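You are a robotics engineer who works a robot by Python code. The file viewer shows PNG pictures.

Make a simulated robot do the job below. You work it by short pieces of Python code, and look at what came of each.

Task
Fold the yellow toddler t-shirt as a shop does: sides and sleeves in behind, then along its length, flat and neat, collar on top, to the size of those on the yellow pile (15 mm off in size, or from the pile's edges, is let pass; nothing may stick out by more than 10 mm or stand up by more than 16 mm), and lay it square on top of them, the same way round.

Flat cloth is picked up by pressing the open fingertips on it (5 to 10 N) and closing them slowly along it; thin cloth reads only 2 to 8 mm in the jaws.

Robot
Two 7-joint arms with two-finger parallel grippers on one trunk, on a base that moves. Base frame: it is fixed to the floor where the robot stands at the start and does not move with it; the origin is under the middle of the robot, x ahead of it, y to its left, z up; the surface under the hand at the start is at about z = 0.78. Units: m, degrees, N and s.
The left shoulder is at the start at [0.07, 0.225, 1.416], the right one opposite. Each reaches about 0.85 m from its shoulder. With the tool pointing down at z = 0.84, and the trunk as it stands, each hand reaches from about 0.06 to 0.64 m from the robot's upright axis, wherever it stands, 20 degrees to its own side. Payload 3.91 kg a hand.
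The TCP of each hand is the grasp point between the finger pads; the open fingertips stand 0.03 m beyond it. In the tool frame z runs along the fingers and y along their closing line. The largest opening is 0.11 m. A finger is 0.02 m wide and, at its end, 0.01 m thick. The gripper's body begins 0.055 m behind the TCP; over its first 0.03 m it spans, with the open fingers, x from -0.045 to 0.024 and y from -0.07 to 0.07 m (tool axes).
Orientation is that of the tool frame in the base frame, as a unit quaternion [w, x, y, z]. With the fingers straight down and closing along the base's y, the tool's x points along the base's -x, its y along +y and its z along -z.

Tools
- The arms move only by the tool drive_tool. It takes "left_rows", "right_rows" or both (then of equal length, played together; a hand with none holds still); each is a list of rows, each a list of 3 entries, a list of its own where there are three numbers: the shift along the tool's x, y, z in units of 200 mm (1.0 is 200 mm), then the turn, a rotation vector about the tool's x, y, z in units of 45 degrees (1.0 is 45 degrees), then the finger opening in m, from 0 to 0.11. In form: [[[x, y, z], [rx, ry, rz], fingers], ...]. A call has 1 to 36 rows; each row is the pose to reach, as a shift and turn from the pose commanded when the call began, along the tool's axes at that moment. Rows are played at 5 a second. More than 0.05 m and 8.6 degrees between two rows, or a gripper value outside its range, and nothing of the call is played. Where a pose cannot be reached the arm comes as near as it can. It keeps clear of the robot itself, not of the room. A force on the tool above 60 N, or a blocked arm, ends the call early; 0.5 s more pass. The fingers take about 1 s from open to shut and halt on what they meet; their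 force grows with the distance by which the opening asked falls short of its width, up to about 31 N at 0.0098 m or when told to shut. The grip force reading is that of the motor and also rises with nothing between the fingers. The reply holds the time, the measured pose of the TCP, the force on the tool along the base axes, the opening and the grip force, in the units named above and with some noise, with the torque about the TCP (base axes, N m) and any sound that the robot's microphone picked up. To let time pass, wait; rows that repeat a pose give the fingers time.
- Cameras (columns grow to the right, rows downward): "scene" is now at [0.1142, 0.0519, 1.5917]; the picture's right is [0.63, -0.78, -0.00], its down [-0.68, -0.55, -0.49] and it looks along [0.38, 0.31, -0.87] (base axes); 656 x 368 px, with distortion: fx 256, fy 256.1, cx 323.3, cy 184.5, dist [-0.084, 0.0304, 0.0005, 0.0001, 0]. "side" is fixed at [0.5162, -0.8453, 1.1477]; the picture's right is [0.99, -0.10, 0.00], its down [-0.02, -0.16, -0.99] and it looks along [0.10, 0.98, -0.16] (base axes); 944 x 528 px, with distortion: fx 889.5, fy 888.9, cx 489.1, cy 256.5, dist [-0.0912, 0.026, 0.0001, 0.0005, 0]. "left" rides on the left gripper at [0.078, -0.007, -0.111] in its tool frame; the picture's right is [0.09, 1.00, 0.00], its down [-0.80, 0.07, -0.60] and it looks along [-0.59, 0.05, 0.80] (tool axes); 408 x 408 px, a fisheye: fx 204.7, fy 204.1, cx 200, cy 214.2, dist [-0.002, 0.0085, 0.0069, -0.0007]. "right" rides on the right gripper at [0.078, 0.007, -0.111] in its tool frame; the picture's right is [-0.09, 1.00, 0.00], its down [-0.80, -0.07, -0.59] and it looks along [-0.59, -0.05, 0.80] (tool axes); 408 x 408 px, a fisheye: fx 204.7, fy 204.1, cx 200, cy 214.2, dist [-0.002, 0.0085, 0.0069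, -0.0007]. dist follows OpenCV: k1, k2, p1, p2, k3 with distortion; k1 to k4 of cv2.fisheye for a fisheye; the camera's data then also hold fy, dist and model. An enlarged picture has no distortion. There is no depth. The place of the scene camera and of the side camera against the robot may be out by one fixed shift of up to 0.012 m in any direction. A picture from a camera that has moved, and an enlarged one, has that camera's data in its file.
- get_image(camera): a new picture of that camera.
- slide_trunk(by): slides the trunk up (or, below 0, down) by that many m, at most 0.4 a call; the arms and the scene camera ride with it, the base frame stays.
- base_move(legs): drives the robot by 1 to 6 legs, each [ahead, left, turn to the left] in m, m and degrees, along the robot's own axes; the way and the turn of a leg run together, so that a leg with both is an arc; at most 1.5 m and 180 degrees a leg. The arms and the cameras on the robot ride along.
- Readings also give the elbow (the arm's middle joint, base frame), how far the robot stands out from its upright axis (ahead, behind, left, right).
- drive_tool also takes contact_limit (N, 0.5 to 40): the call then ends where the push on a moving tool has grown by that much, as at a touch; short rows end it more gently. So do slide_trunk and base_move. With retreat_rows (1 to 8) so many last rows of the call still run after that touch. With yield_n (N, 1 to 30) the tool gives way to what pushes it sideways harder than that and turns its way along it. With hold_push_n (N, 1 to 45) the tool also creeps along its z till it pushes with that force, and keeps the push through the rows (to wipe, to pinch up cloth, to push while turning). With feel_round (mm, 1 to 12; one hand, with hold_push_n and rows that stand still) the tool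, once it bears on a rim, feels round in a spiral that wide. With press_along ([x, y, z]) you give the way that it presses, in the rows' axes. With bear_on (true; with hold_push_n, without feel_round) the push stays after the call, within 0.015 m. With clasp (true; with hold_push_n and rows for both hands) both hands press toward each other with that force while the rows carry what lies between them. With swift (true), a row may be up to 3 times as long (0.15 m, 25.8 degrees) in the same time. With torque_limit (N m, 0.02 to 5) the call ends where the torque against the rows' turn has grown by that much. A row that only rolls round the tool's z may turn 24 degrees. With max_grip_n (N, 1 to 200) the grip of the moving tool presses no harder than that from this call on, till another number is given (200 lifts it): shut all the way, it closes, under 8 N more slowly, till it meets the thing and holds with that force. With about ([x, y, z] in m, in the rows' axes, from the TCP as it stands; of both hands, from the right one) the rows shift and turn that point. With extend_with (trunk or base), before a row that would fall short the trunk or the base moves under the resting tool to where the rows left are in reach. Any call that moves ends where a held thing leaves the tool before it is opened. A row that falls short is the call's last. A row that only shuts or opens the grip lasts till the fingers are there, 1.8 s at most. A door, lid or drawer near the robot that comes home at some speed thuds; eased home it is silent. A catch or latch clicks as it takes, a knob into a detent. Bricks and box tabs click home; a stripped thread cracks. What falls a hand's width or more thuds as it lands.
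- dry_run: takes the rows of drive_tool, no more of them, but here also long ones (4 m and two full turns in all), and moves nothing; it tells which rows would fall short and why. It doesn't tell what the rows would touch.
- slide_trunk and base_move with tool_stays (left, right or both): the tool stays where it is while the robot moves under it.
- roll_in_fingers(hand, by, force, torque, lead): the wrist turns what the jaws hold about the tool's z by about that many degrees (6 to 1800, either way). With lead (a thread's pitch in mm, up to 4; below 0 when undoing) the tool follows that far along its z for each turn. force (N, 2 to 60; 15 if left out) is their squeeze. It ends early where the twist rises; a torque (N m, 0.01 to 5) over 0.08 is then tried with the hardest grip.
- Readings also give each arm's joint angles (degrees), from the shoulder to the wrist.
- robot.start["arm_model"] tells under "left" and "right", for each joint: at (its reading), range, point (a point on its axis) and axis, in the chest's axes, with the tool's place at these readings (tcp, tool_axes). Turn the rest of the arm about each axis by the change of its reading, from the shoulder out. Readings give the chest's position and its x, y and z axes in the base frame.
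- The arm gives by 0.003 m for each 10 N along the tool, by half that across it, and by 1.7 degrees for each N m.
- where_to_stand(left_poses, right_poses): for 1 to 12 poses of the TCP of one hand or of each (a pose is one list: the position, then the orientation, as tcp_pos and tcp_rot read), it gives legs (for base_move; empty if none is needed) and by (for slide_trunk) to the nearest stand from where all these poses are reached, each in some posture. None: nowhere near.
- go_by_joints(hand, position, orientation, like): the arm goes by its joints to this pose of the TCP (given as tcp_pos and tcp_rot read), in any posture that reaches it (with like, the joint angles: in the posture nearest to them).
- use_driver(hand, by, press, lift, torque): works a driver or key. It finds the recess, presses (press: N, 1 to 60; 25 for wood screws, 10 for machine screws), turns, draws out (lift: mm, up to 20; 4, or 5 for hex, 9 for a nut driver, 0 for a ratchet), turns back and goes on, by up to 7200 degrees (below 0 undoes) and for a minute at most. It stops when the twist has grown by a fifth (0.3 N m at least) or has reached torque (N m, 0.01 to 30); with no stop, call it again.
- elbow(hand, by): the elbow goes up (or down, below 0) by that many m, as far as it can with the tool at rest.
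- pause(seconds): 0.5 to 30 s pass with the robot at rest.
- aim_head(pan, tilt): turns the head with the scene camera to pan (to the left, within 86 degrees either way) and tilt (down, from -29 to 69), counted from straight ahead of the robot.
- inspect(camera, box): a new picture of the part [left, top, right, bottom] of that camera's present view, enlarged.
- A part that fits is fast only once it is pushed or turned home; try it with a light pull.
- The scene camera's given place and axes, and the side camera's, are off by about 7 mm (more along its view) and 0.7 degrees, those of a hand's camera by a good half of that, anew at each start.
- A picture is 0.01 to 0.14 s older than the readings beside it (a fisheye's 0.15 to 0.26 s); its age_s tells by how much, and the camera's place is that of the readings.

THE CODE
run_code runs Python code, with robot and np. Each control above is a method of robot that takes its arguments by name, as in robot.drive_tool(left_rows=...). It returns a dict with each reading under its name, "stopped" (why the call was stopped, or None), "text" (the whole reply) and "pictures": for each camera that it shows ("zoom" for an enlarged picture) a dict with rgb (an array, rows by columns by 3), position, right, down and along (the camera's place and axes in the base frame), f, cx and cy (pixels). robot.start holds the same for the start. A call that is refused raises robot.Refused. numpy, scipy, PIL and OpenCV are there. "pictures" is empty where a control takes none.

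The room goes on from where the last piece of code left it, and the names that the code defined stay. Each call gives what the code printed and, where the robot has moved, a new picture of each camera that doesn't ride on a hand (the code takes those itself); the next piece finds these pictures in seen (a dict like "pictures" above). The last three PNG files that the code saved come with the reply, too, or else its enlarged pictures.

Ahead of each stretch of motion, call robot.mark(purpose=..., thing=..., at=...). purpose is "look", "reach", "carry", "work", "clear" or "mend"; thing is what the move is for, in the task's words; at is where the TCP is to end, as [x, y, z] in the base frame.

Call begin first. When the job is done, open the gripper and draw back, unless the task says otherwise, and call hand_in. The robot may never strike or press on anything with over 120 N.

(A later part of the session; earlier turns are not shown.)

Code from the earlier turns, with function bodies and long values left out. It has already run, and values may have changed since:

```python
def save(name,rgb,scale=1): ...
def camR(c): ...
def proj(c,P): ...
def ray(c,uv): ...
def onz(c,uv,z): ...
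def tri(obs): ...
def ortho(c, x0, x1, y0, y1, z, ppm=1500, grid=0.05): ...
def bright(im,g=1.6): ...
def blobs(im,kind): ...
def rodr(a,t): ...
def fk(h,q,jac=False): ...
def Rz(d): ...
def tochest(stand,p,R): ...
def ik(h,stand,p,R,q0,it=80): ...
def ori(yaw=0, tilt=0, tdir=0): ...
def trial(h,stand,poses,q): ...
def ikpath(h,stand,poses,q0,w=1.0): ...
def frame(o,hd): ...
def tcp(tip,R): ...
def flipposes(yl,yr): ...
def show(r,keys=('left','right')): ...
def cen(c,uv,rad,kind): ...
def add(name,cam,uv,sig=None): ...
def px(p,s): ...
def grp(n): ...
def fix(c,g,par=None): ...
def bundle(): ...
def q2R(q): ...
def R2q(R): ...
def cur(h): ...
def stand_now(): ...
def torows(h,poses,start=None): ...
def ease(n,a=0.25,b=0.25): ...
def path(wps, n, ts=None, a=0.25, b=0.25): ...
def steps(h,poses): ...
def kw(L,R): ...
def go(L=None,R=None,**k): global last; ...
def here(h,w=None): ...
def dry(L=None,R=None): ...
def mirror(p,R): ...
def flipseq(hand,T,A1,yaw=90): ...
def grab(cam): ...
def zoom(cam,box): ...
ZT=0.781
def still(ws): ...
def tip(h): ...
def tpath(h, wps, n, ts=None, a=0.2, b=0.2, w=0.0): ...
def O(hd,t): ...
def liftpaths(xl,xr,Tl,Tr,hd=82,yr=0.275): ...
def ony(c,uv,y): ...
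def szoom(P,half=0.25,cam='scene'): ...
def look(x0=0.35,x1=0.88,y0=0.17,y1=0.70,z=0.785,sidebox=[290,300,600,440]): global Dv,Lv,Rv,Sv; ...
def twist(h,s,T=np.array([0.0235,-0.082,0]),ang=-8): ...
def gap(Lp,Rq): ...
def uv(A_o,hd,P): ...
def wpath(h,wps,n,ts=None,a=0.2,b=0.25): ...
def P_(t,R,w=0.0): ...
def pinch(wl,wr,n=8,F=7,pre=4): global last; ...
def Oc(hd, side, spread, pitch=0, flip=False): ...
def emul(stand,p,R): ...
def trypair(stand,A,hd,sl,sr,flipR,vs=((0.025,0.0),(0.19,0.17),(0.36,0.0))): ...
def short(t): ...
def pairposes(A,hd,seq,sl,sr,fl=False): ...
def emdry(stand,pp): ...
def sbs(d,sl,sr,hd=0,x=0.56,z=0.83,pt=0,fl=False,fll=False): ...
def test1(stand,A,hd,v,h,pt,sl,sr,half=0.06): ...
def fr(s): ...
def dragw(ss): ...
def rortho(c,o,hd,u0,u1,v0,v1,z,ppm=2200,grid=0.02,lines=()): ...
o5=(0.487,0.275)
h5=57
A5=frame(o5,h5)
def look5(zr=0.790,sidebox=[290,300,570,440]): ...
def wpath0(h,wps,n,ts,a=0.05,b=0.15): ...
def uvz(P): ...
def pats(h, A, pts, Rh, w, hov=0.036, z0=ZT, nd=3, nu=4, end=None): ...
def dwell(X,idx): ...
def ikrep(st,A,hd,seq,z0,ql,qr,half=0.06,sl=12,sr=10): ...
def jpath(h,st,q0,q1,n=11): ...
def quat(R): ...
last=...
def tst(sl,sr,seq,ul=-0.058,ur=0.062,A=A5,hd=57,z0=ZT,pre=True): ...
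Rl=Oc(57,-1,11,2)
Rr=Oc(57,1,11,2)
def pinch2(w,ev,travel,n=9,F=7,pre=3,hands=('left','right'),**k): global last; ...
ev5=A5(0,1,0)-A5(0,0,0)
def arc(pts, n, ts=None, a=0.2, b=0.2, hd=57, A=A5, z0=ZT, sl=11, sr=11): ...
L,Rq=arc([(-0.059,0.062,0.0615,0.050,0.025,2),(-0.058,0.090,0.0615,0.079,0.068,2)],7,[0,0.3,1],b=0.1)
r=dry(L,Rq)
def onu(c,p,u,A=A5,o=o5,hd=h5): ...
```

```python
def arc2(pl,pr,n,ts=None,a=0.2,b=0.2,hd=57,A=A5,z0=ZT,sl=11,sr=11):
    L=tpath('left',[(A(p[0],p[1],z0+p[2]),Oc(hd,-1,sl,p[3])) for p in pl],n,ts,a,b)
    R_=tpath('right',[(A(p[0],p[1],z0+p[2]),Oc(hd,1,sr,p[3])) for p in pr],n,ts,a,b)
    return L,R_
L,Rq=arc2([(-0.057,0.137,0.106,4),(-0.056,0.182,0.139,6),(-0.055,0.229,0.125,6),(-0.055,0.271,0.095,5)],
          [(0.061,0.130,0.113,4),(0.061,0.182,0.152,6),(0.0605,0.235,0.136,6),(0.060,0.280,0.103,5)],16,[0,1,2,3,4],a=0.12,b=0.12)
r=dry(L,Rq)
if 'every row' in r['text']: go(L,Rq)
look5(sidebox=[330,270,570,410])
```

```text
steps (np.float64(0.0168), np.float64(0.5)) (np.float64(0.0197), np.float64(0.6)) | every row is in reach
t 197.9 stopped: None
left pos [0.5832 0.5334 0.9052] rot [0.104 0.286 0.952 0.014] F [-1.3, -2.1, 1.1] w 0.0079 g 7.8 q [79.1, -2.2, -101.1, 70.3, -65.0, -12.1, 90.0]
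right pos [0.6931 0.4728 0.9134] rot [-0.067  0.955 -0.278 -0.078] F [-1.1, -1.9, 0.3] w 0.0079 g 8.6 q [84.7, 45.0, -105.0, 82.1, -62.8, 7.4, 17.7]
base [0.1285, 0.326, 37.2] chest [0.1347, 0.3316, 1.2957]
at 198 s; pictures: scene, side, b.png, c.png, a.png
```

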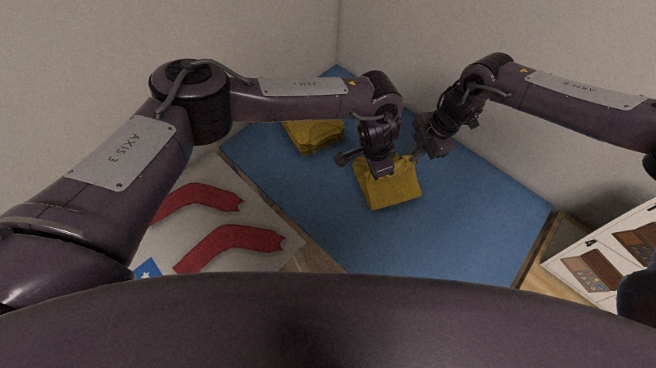

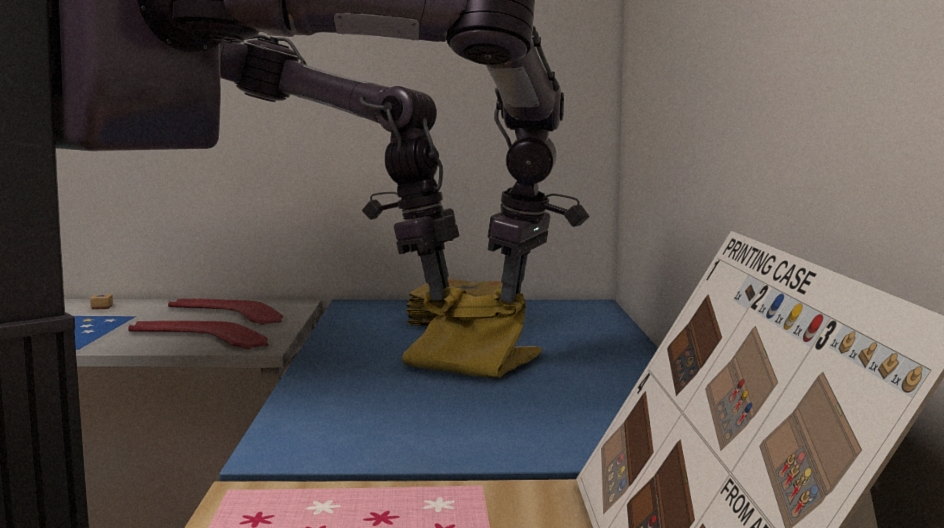

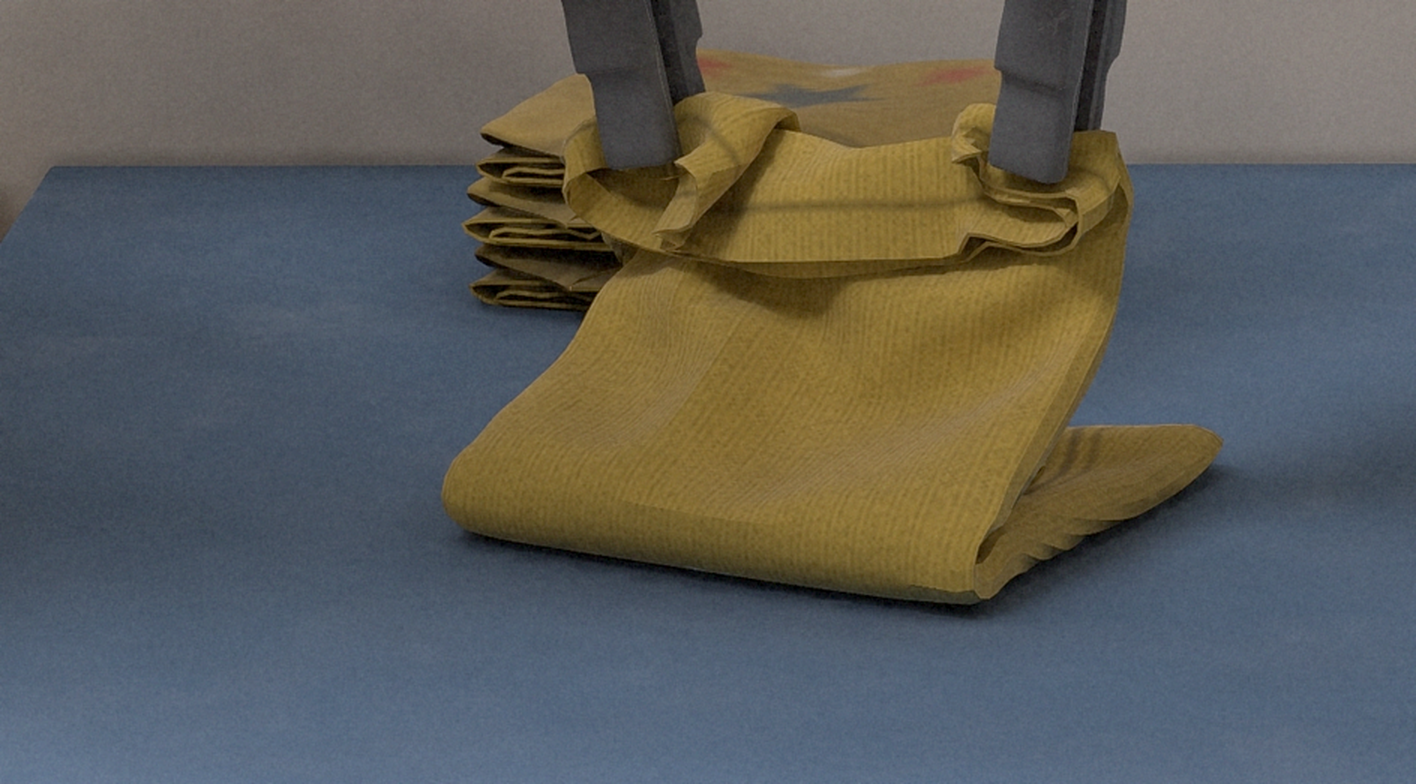

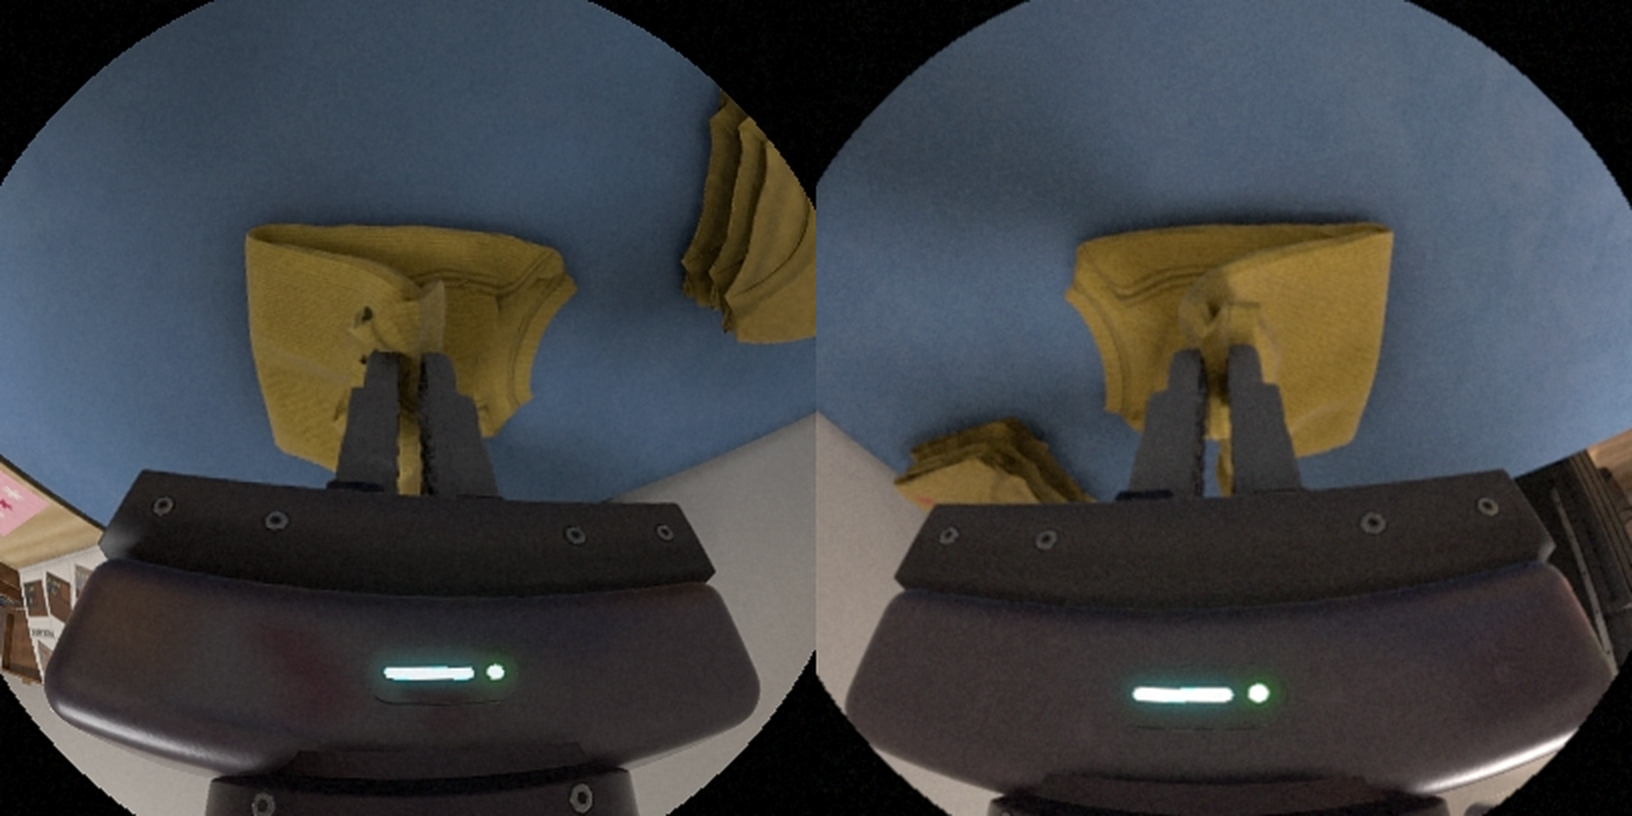

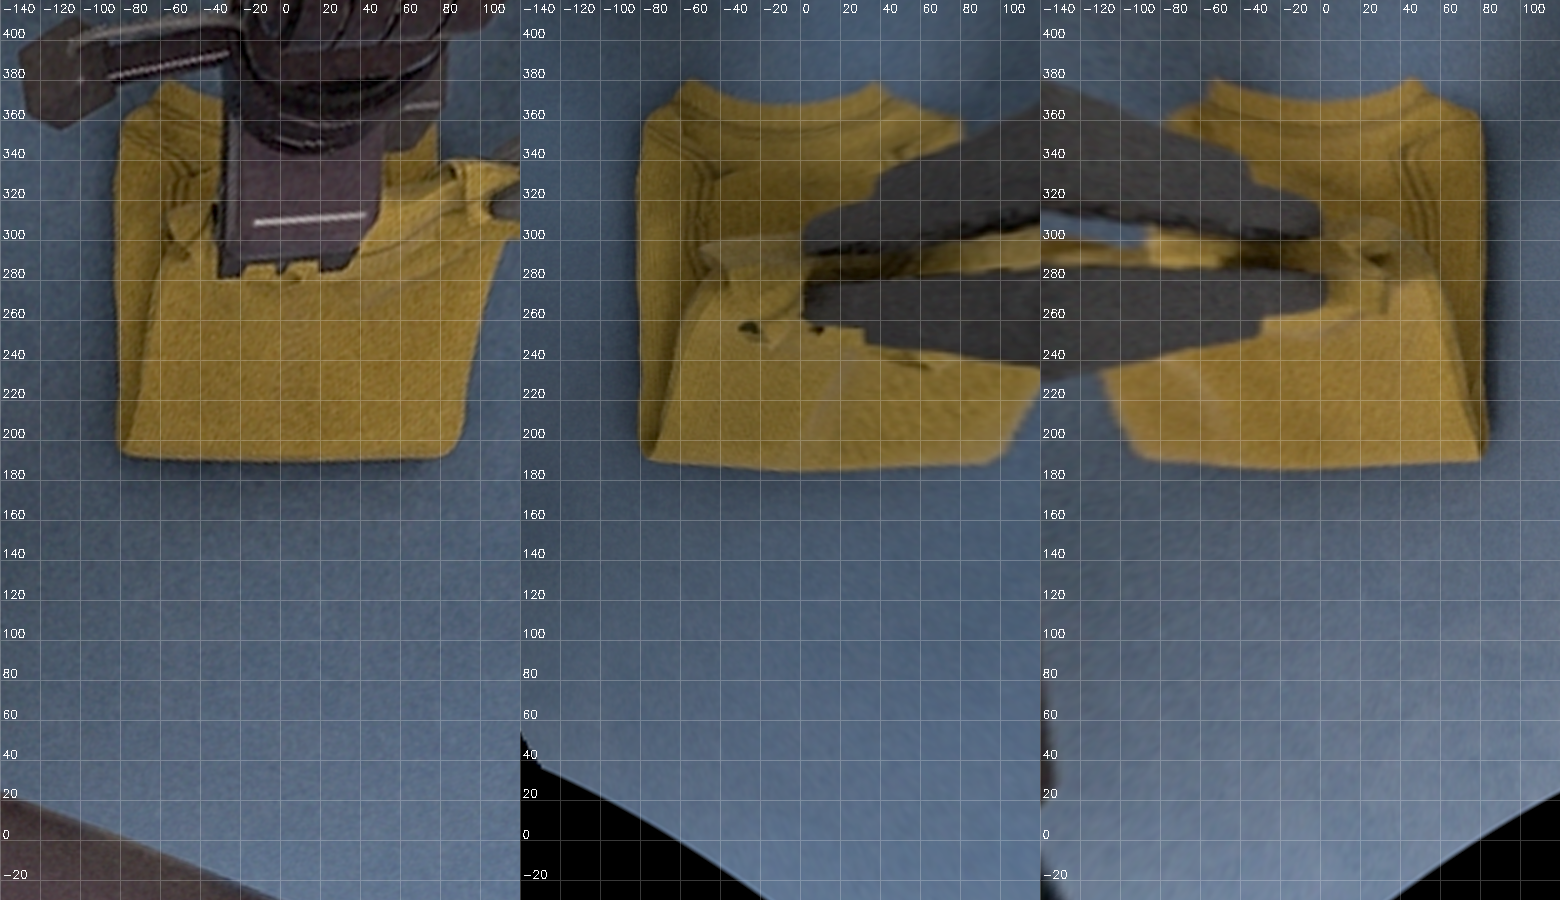

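```python
L,Rq=arc2([(-0.0545,0.298,0.062,2),(-0.054,0.316,0.033,0)],
          [(0.0595,0.309,0.064,2),(0.059,0.329,0.028,0)],8,[0,1,2],a=0.1,b=0.3)
r=dry(L,Rq)
if 'every row' in r['text']: go(L,Rq)
look5(sidebox=[390,300,560,395])
save('a.png',np.hstack([rortho(c,o5,h5,-0.12,0.12,0.16,0.42,0.797,2400) for c in (Sv,Lv,Rv)]))
```

```text
steps (np.float64(0.0127), np.float64(0.8)) (np.float64(0.0144), np.float64(0.8)) | every row is in reach
t 200.5 stopped: None
left pos [0.6096 0.5719 0.8427] rot [ 0.091  0.283  0.955 -0.026] F [-1.4, -1.0, 1.6] w 0.0079 g 7.8 q [73.1, -7.6, -104.6, 47.6, -58.9, -1.9, 75.5]
right pos [0.72   0.516  0.8384] rot [-0.027  0.955 -0.281 -0.092] F [1.2, -1.4, -0.1] w 0.0079 g 8.1 q [77.2, 24.0, -109.5, 49.1, -61.5, 17.3, 9.4]
base [0.1285, 0.326, 37.2] chest [0.1349, 0.3321, 1.2957]
at 201 s; pictures: scene, side, b.png, c.png, a.png
```

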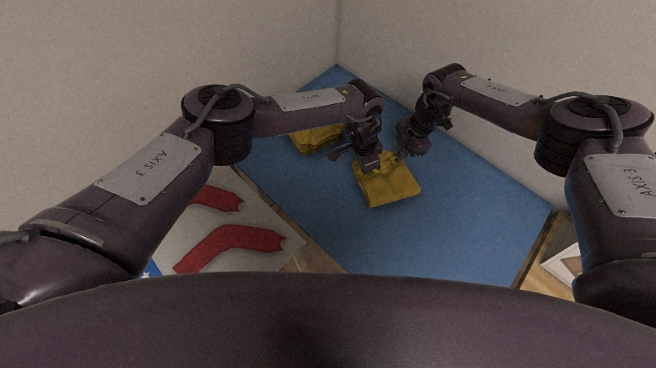

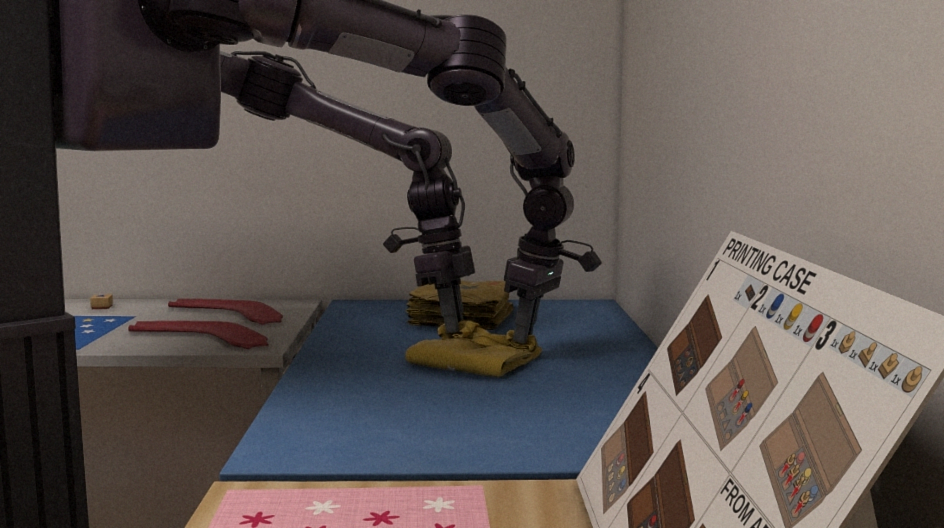

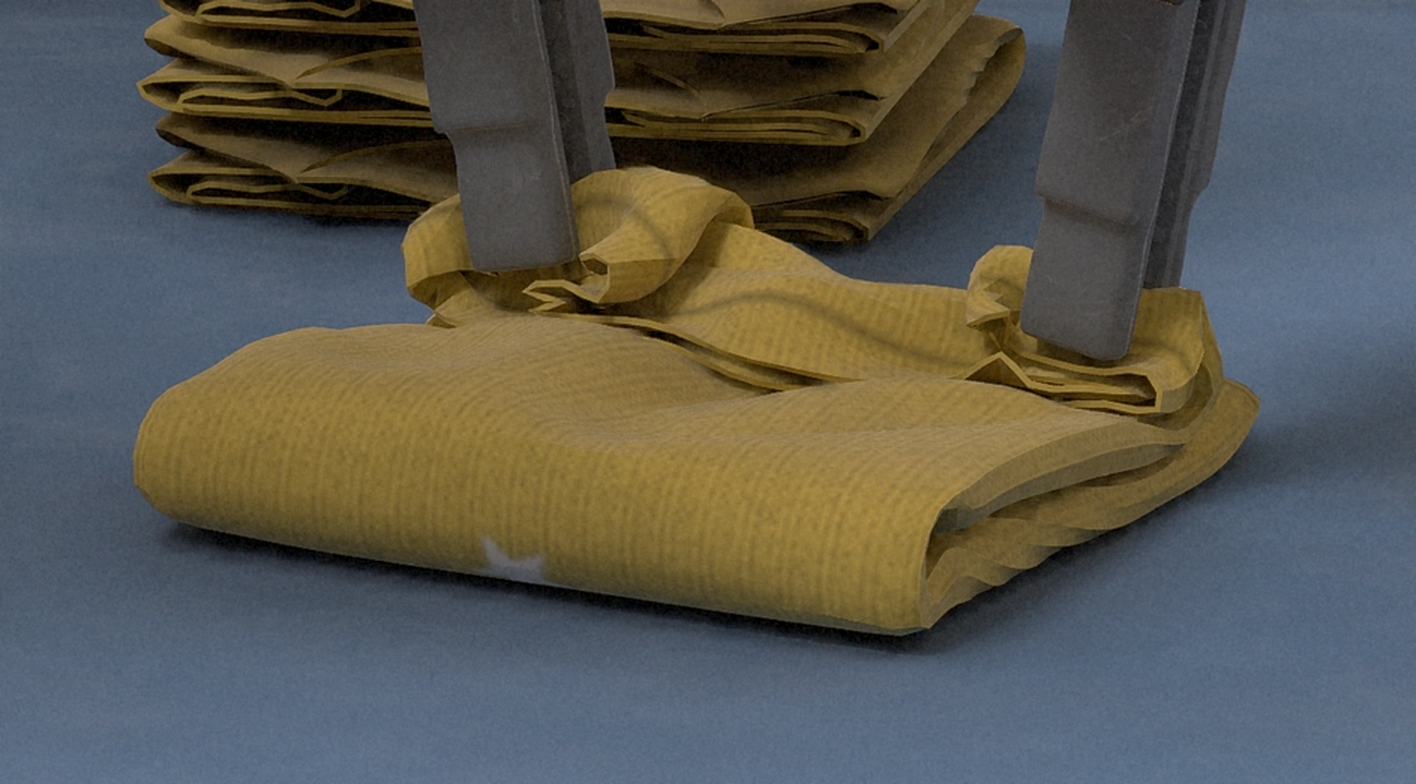

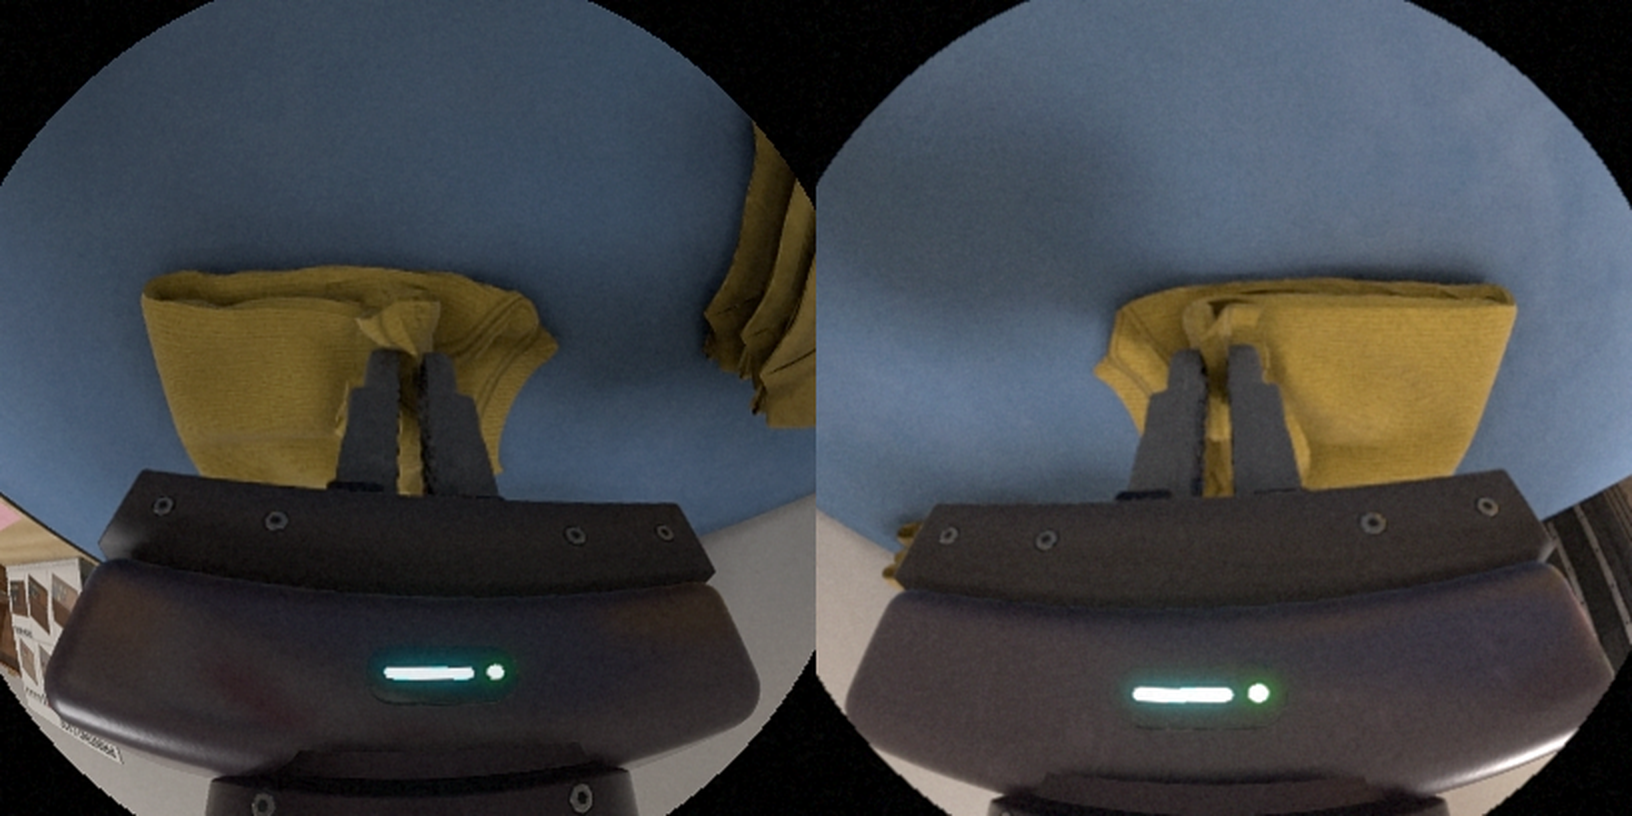

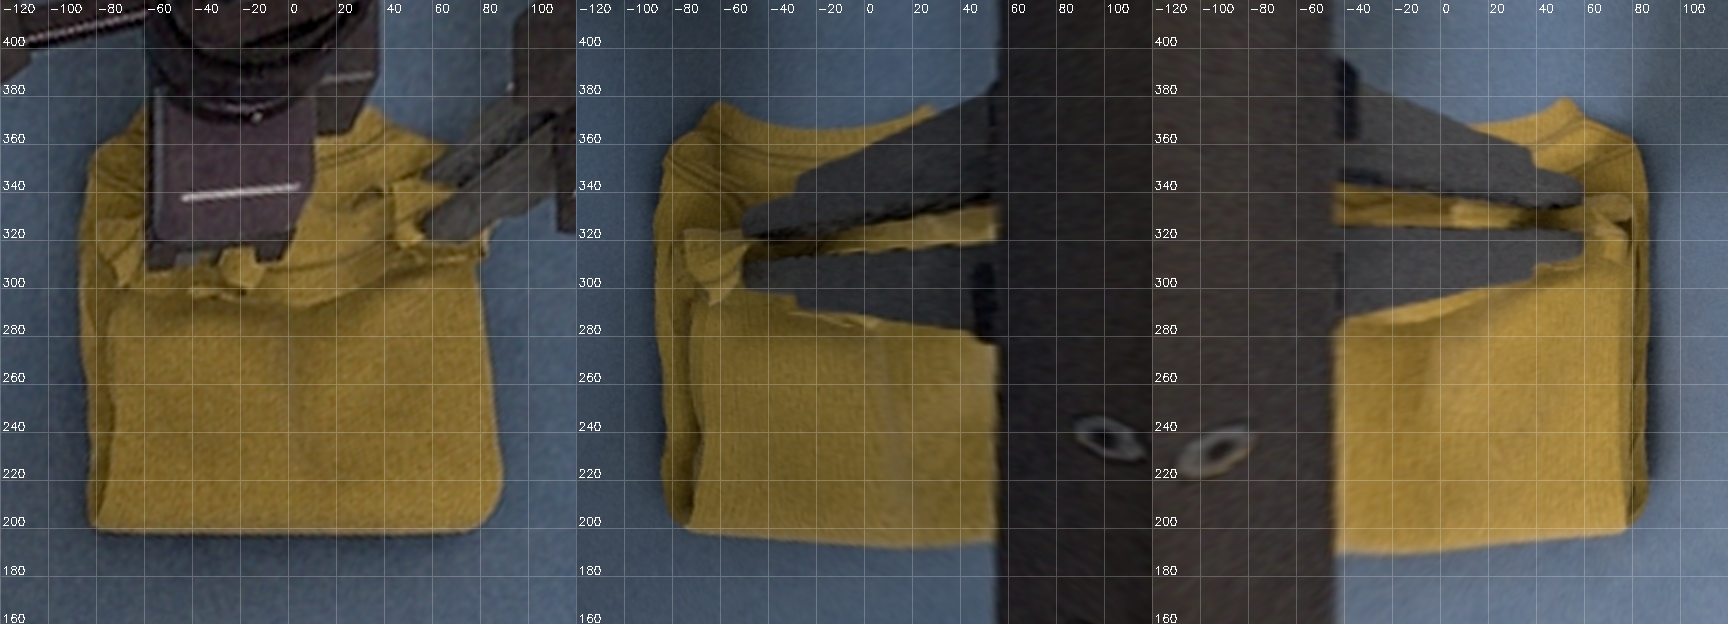

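```python
Rl=Oc(57,-1,11,0);Rr=Oc(57,1,11,0)
L=wpath('left',[(A5(-0.054,0.314,ZT+0.037),Rl,0.06)],5,None)
Rq=wpath('right',[(A5(0.059,0.327,ZT+0.031),Rr,0.06)],5,None)
robot.mark(purpose='work',thing='hem of the yellow t-shirt',at=[float(x) for x in L[-1][0]])
go(L,Rq)
look5(sidebox=[390,300,560,395])
save('a.png',np.hstack([rortho(c,o5,h5,-0.12,0.12,0.16,0.42,0.803,2400) for c in (Sv,Lv,Rv)]))
```

```text
t 207.3 stopped: None
left pos [0.6071 0.5706 0.8482] rot [ 0.091  0.282  0.955 -0.029] F [-0.3, -0.3, 0.7] w 0.06 g 0.0 q [73.6, -6.5, -103.9, 49.7, -59.5, -2.4, 76.2]
right pos [0.7197 0.5135 0.8412] rot [-0.029  0.954 -0.284 -0.093] F [0.3, 0.7, 0.1] w 0.06 g 0.0 q [77.4, 25.3, -108.9, 50.8, -61.5, 16.7, 9.8]
base [0.1285, 0.326, 37.2] chest [0.1349, 0.3322, 1.2957]
at 207 s; pictures: scene, side, b.png, c.png, a.png
```

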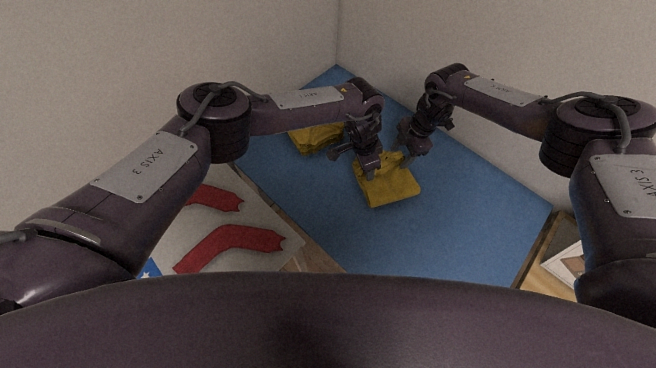

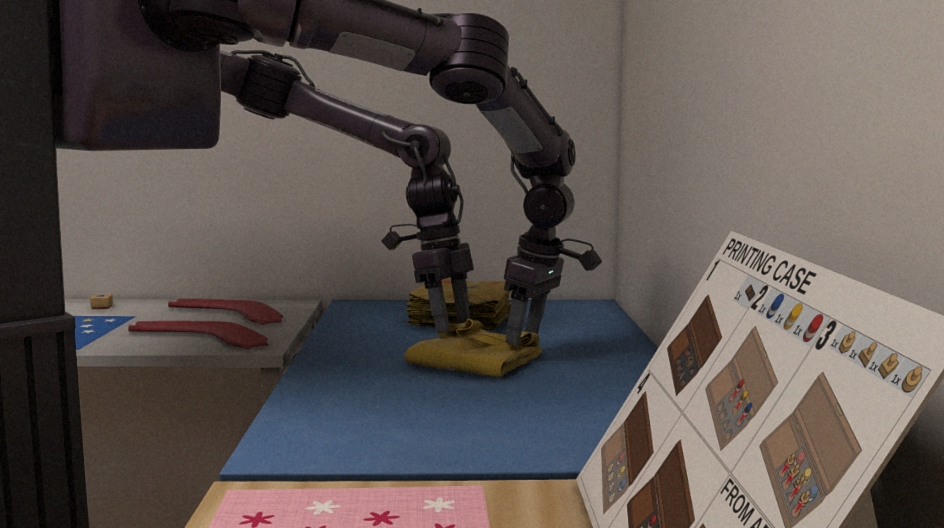

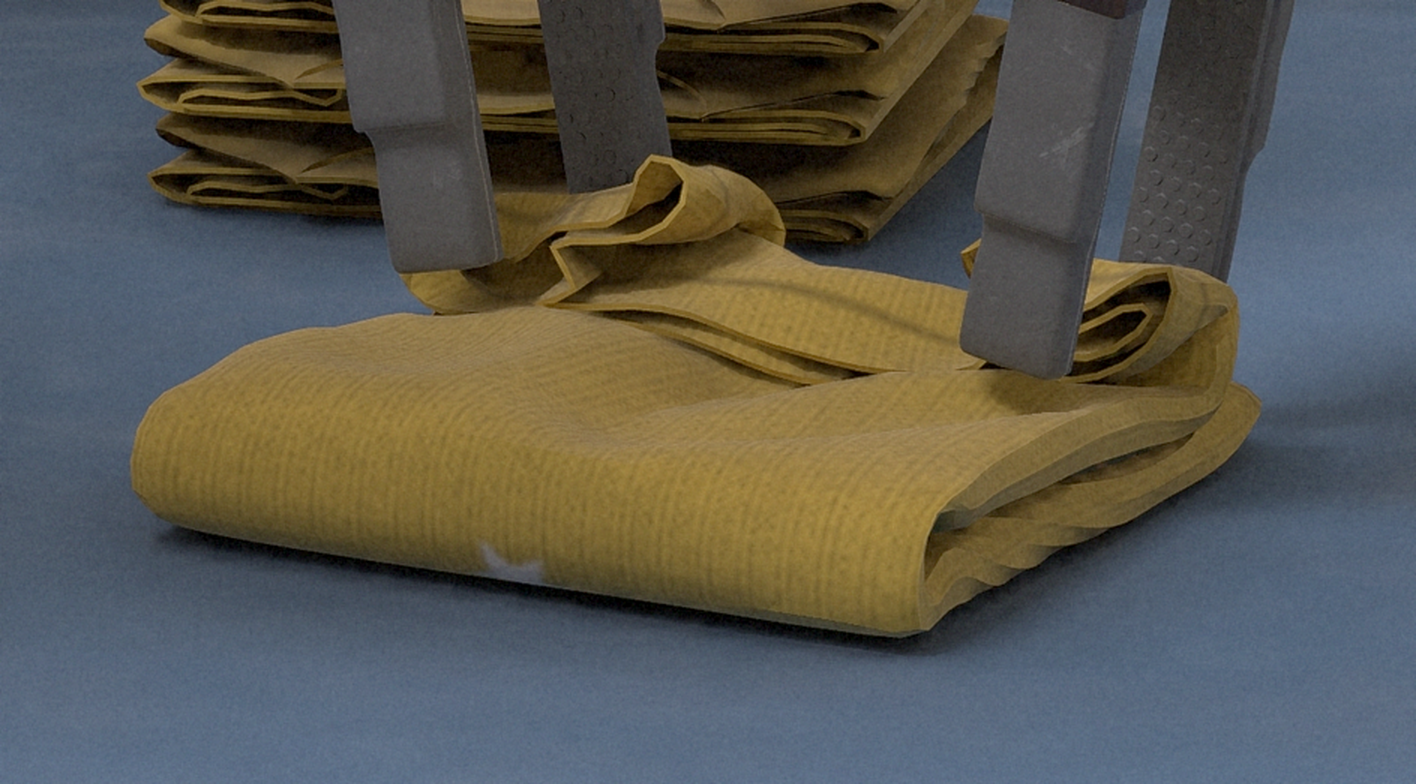

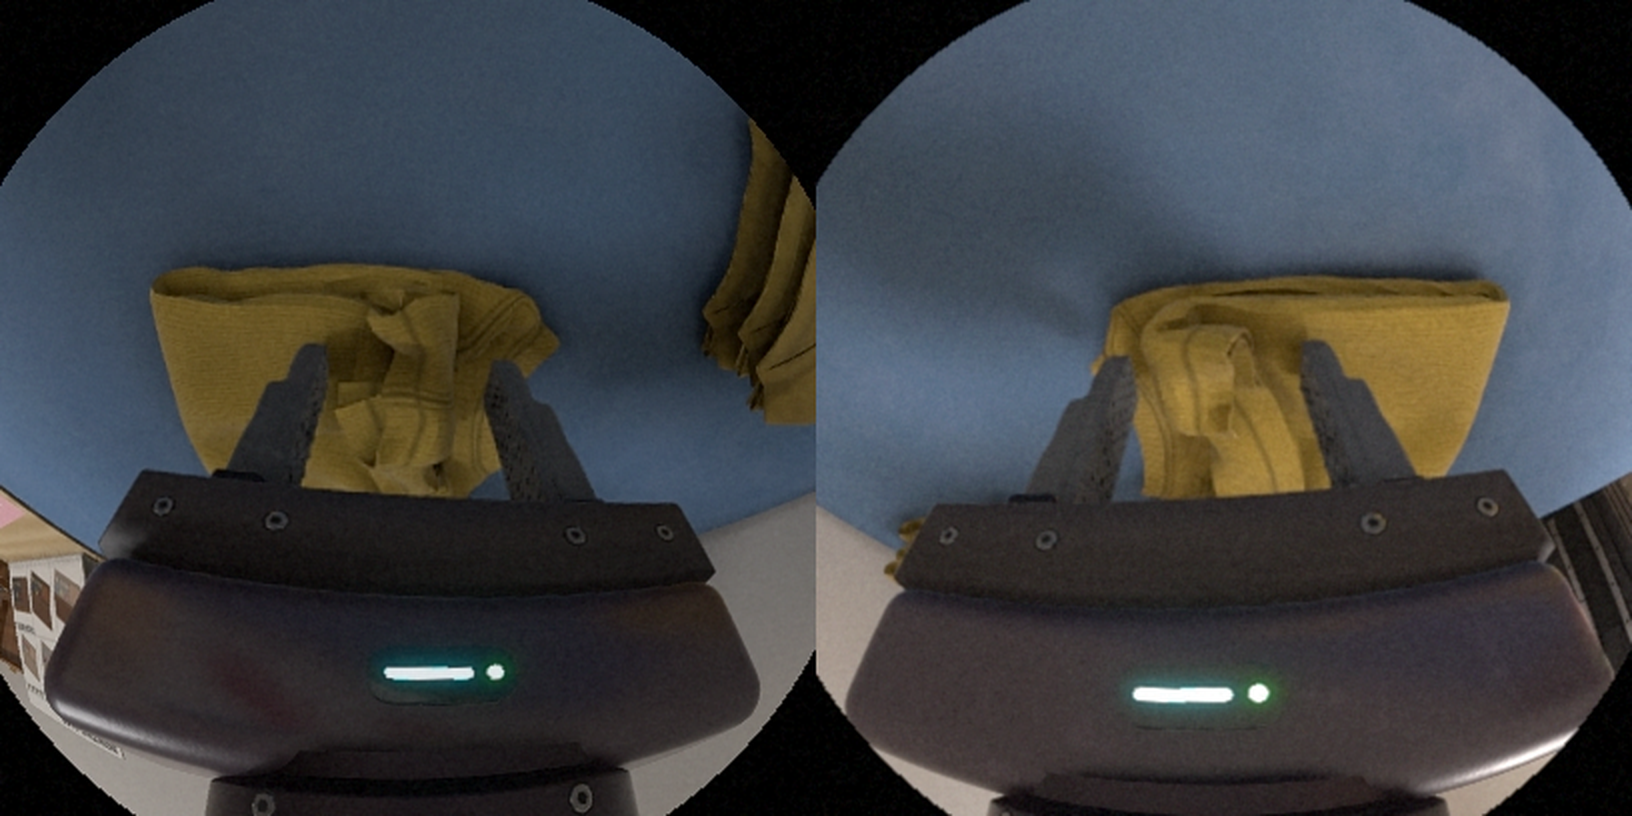

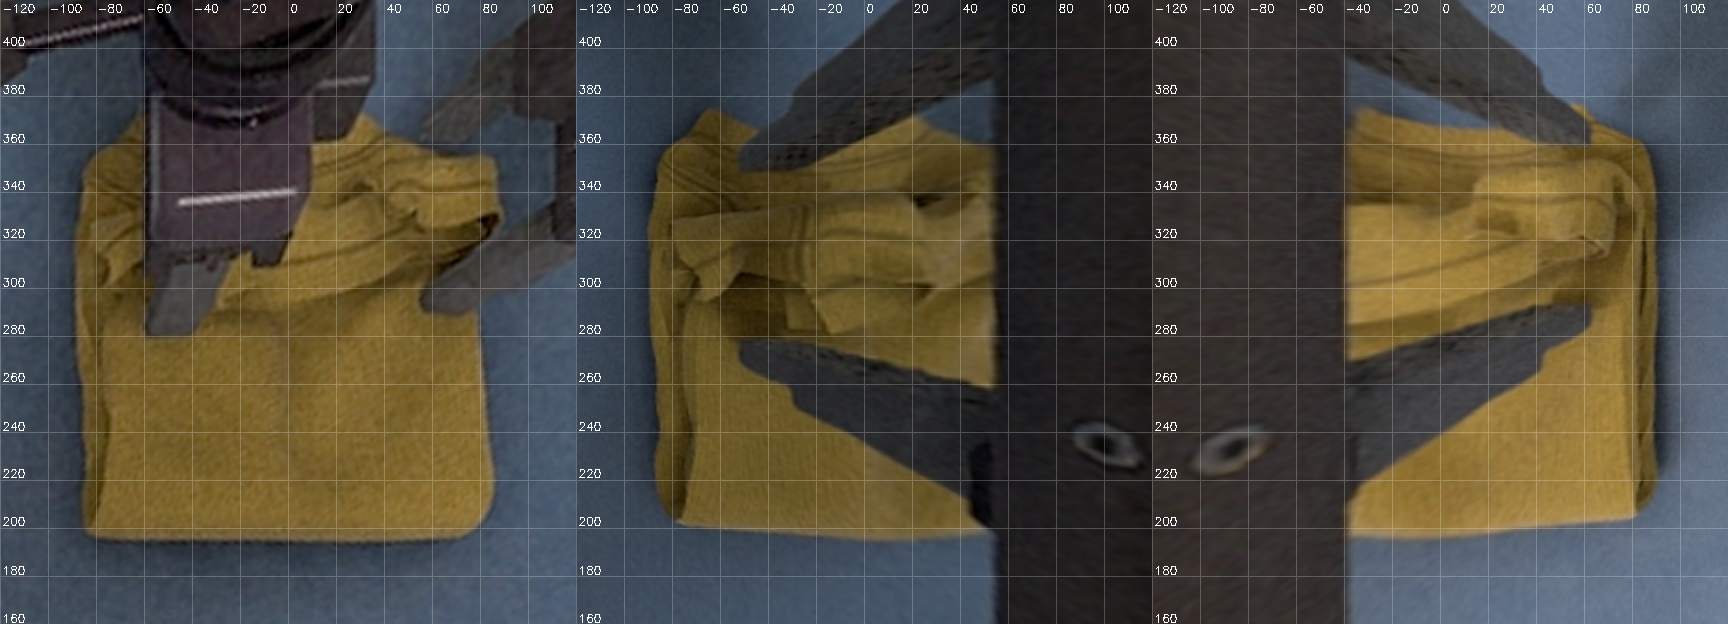

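```python
for p in [(930,630),(920,570),(940,505),(1000,455),(1060,420),(1120,402),(1200,392),(1235,310),(1170,268),(1110,380),(1260,400)]:
    print(p,onu(Dv,px(p,1.5),0.080))
for p in [(160,525),(130,460),(160,395),(260,340),(390,315),(440,313),(410,275)]:
    print(p,onu(Dv,px(p,1.5),-0.076))
for p in [(520,308),(570,305)]:
    print(p,onu(Dv,px(p,1.5),-0.045))
```

```text
(930, 630) [0.08   0.2094 0.0037]
(920, 570) [0.08   0.2053 0.0157]
(940, 505) [0.08   0.2131 0.0255]
(1000, 455) [0.08   0.2374 0.0288]
(1060, 420) [0.08   0.2625 0.0294]
(1120, 402) [0.08   0.2886 0.0268]
(1200, 392) [0.08   0.3248 0.0205]
(1235, 310) [0.08   0.3408 0.0329]
(1170, 268) [0.08   0.3104 0.0476]
(1110, 380) [0.08   0.2841 0.032 ]
(1260, 400) [0.08   0.3533 0.0124]
(160, 525) [-0.076   0.2041  0.004 ]
(130, 460) [-0.076   0.1941  0.0187]
(160, 395) [-0.076   0.2045  0.0285]
(260, 340) [-0.076   0.2398  0.0311]
(390, 315) [-0.076   0.2881  0.0255]
(440, 313) [-0.076   0.3074  0.0216]
(410, 275) [-0.076   0.2958  0.0318]
(520, 308) [-0.045   0.2846  0.0312]
(570, 305) [-0.045   0.3043  0.0275]
at 207 s; pictures: none, as the robot has not moved
```

```python
def rear(A,hd,side,u,v,z,w,pt,sp=11):
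    R=Oc(hd,side,sp,pt);ev=A(0,1,0)-A(0,0,0);y=R[:,1]*np.sign(R[:,1]@ev)
    return (A(u,v,z)+y*w/2,R,w)
L=wpath('left',[rear(A5,57,-1,-0.054,0.280,ZT+0.024,0.055,3),rear(A5,57,-1,-0.053,0.310,ZT+0.023,0.05,6),rear(A5,57,-1,-0.052,0.338,ZT+0.021,0.04,8),rear(A5,57,-1,-0.052,0.358,ZT+0.018,0.035,9)],13,[0,0.7,1.7,2.7,3.5])
Rq=wpath('right',[rear(A5,57,1,0.059,0.296,ZT+0.022,0.055,3),rear(A5,57,1,0.059,0.325,ZT+0.019,0.05,6),rear(A5,57,1,0.059,0.352,ZT+0.017,0.04,8),rear(A5,57,1,0.059,0.373,ZT+0.015,0.035,9)],13,[0,0.7,1.7,2.7,3.5])
r=dry(L,Rq)
robot.mark(purpose='work',thing='hem of the yellow t-shirt',at=[float(x) for x in L[-1][0]])
if 'every row' in r['text']: go(L,Rq)
def lookp(z=0.80,sb=[390,300,560,395],v0=0.16,v1=0.44):
    look5(sidebox=sb)
    save('a.png',np.hstack([rortho(c,o5,h5,-0.12,0.12,v0,v1,z,2400) for c in (Sv,Lv,Rv)]))
lookp()
```

```text
steps (np.float64(0.0105), np.float64(1.5)) (np.float64(0.0101), np.float64(1.3)) | every row is in reach
t 211.1 stopped: None
left pos [0.6412 0.6176 0.8307] rot [0.115 0.289 0.949 0.046] F [-2.6, 0.0, -0.1] w 0.0341 g 0.0 q [72.1, -10.9, -108.0, 37.4, -53.5, -4.3, 69.3]
right pos [0.7518 0.5634 0.8281] rot [-0.1    0.954 -0.274 -0.069] F [-0.2, -2.0, 1.2] w 0.0341 g 0.2 q [74.4, 17.1, -109.2, 36.1, -53.3, 19.4, 5.8]
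base [0.1285, 0.326, 37.2] chest [0.135, 0.3324, 1.2957]
at 211 s; pictures: scene, side, b.png, c.png, a.png
```

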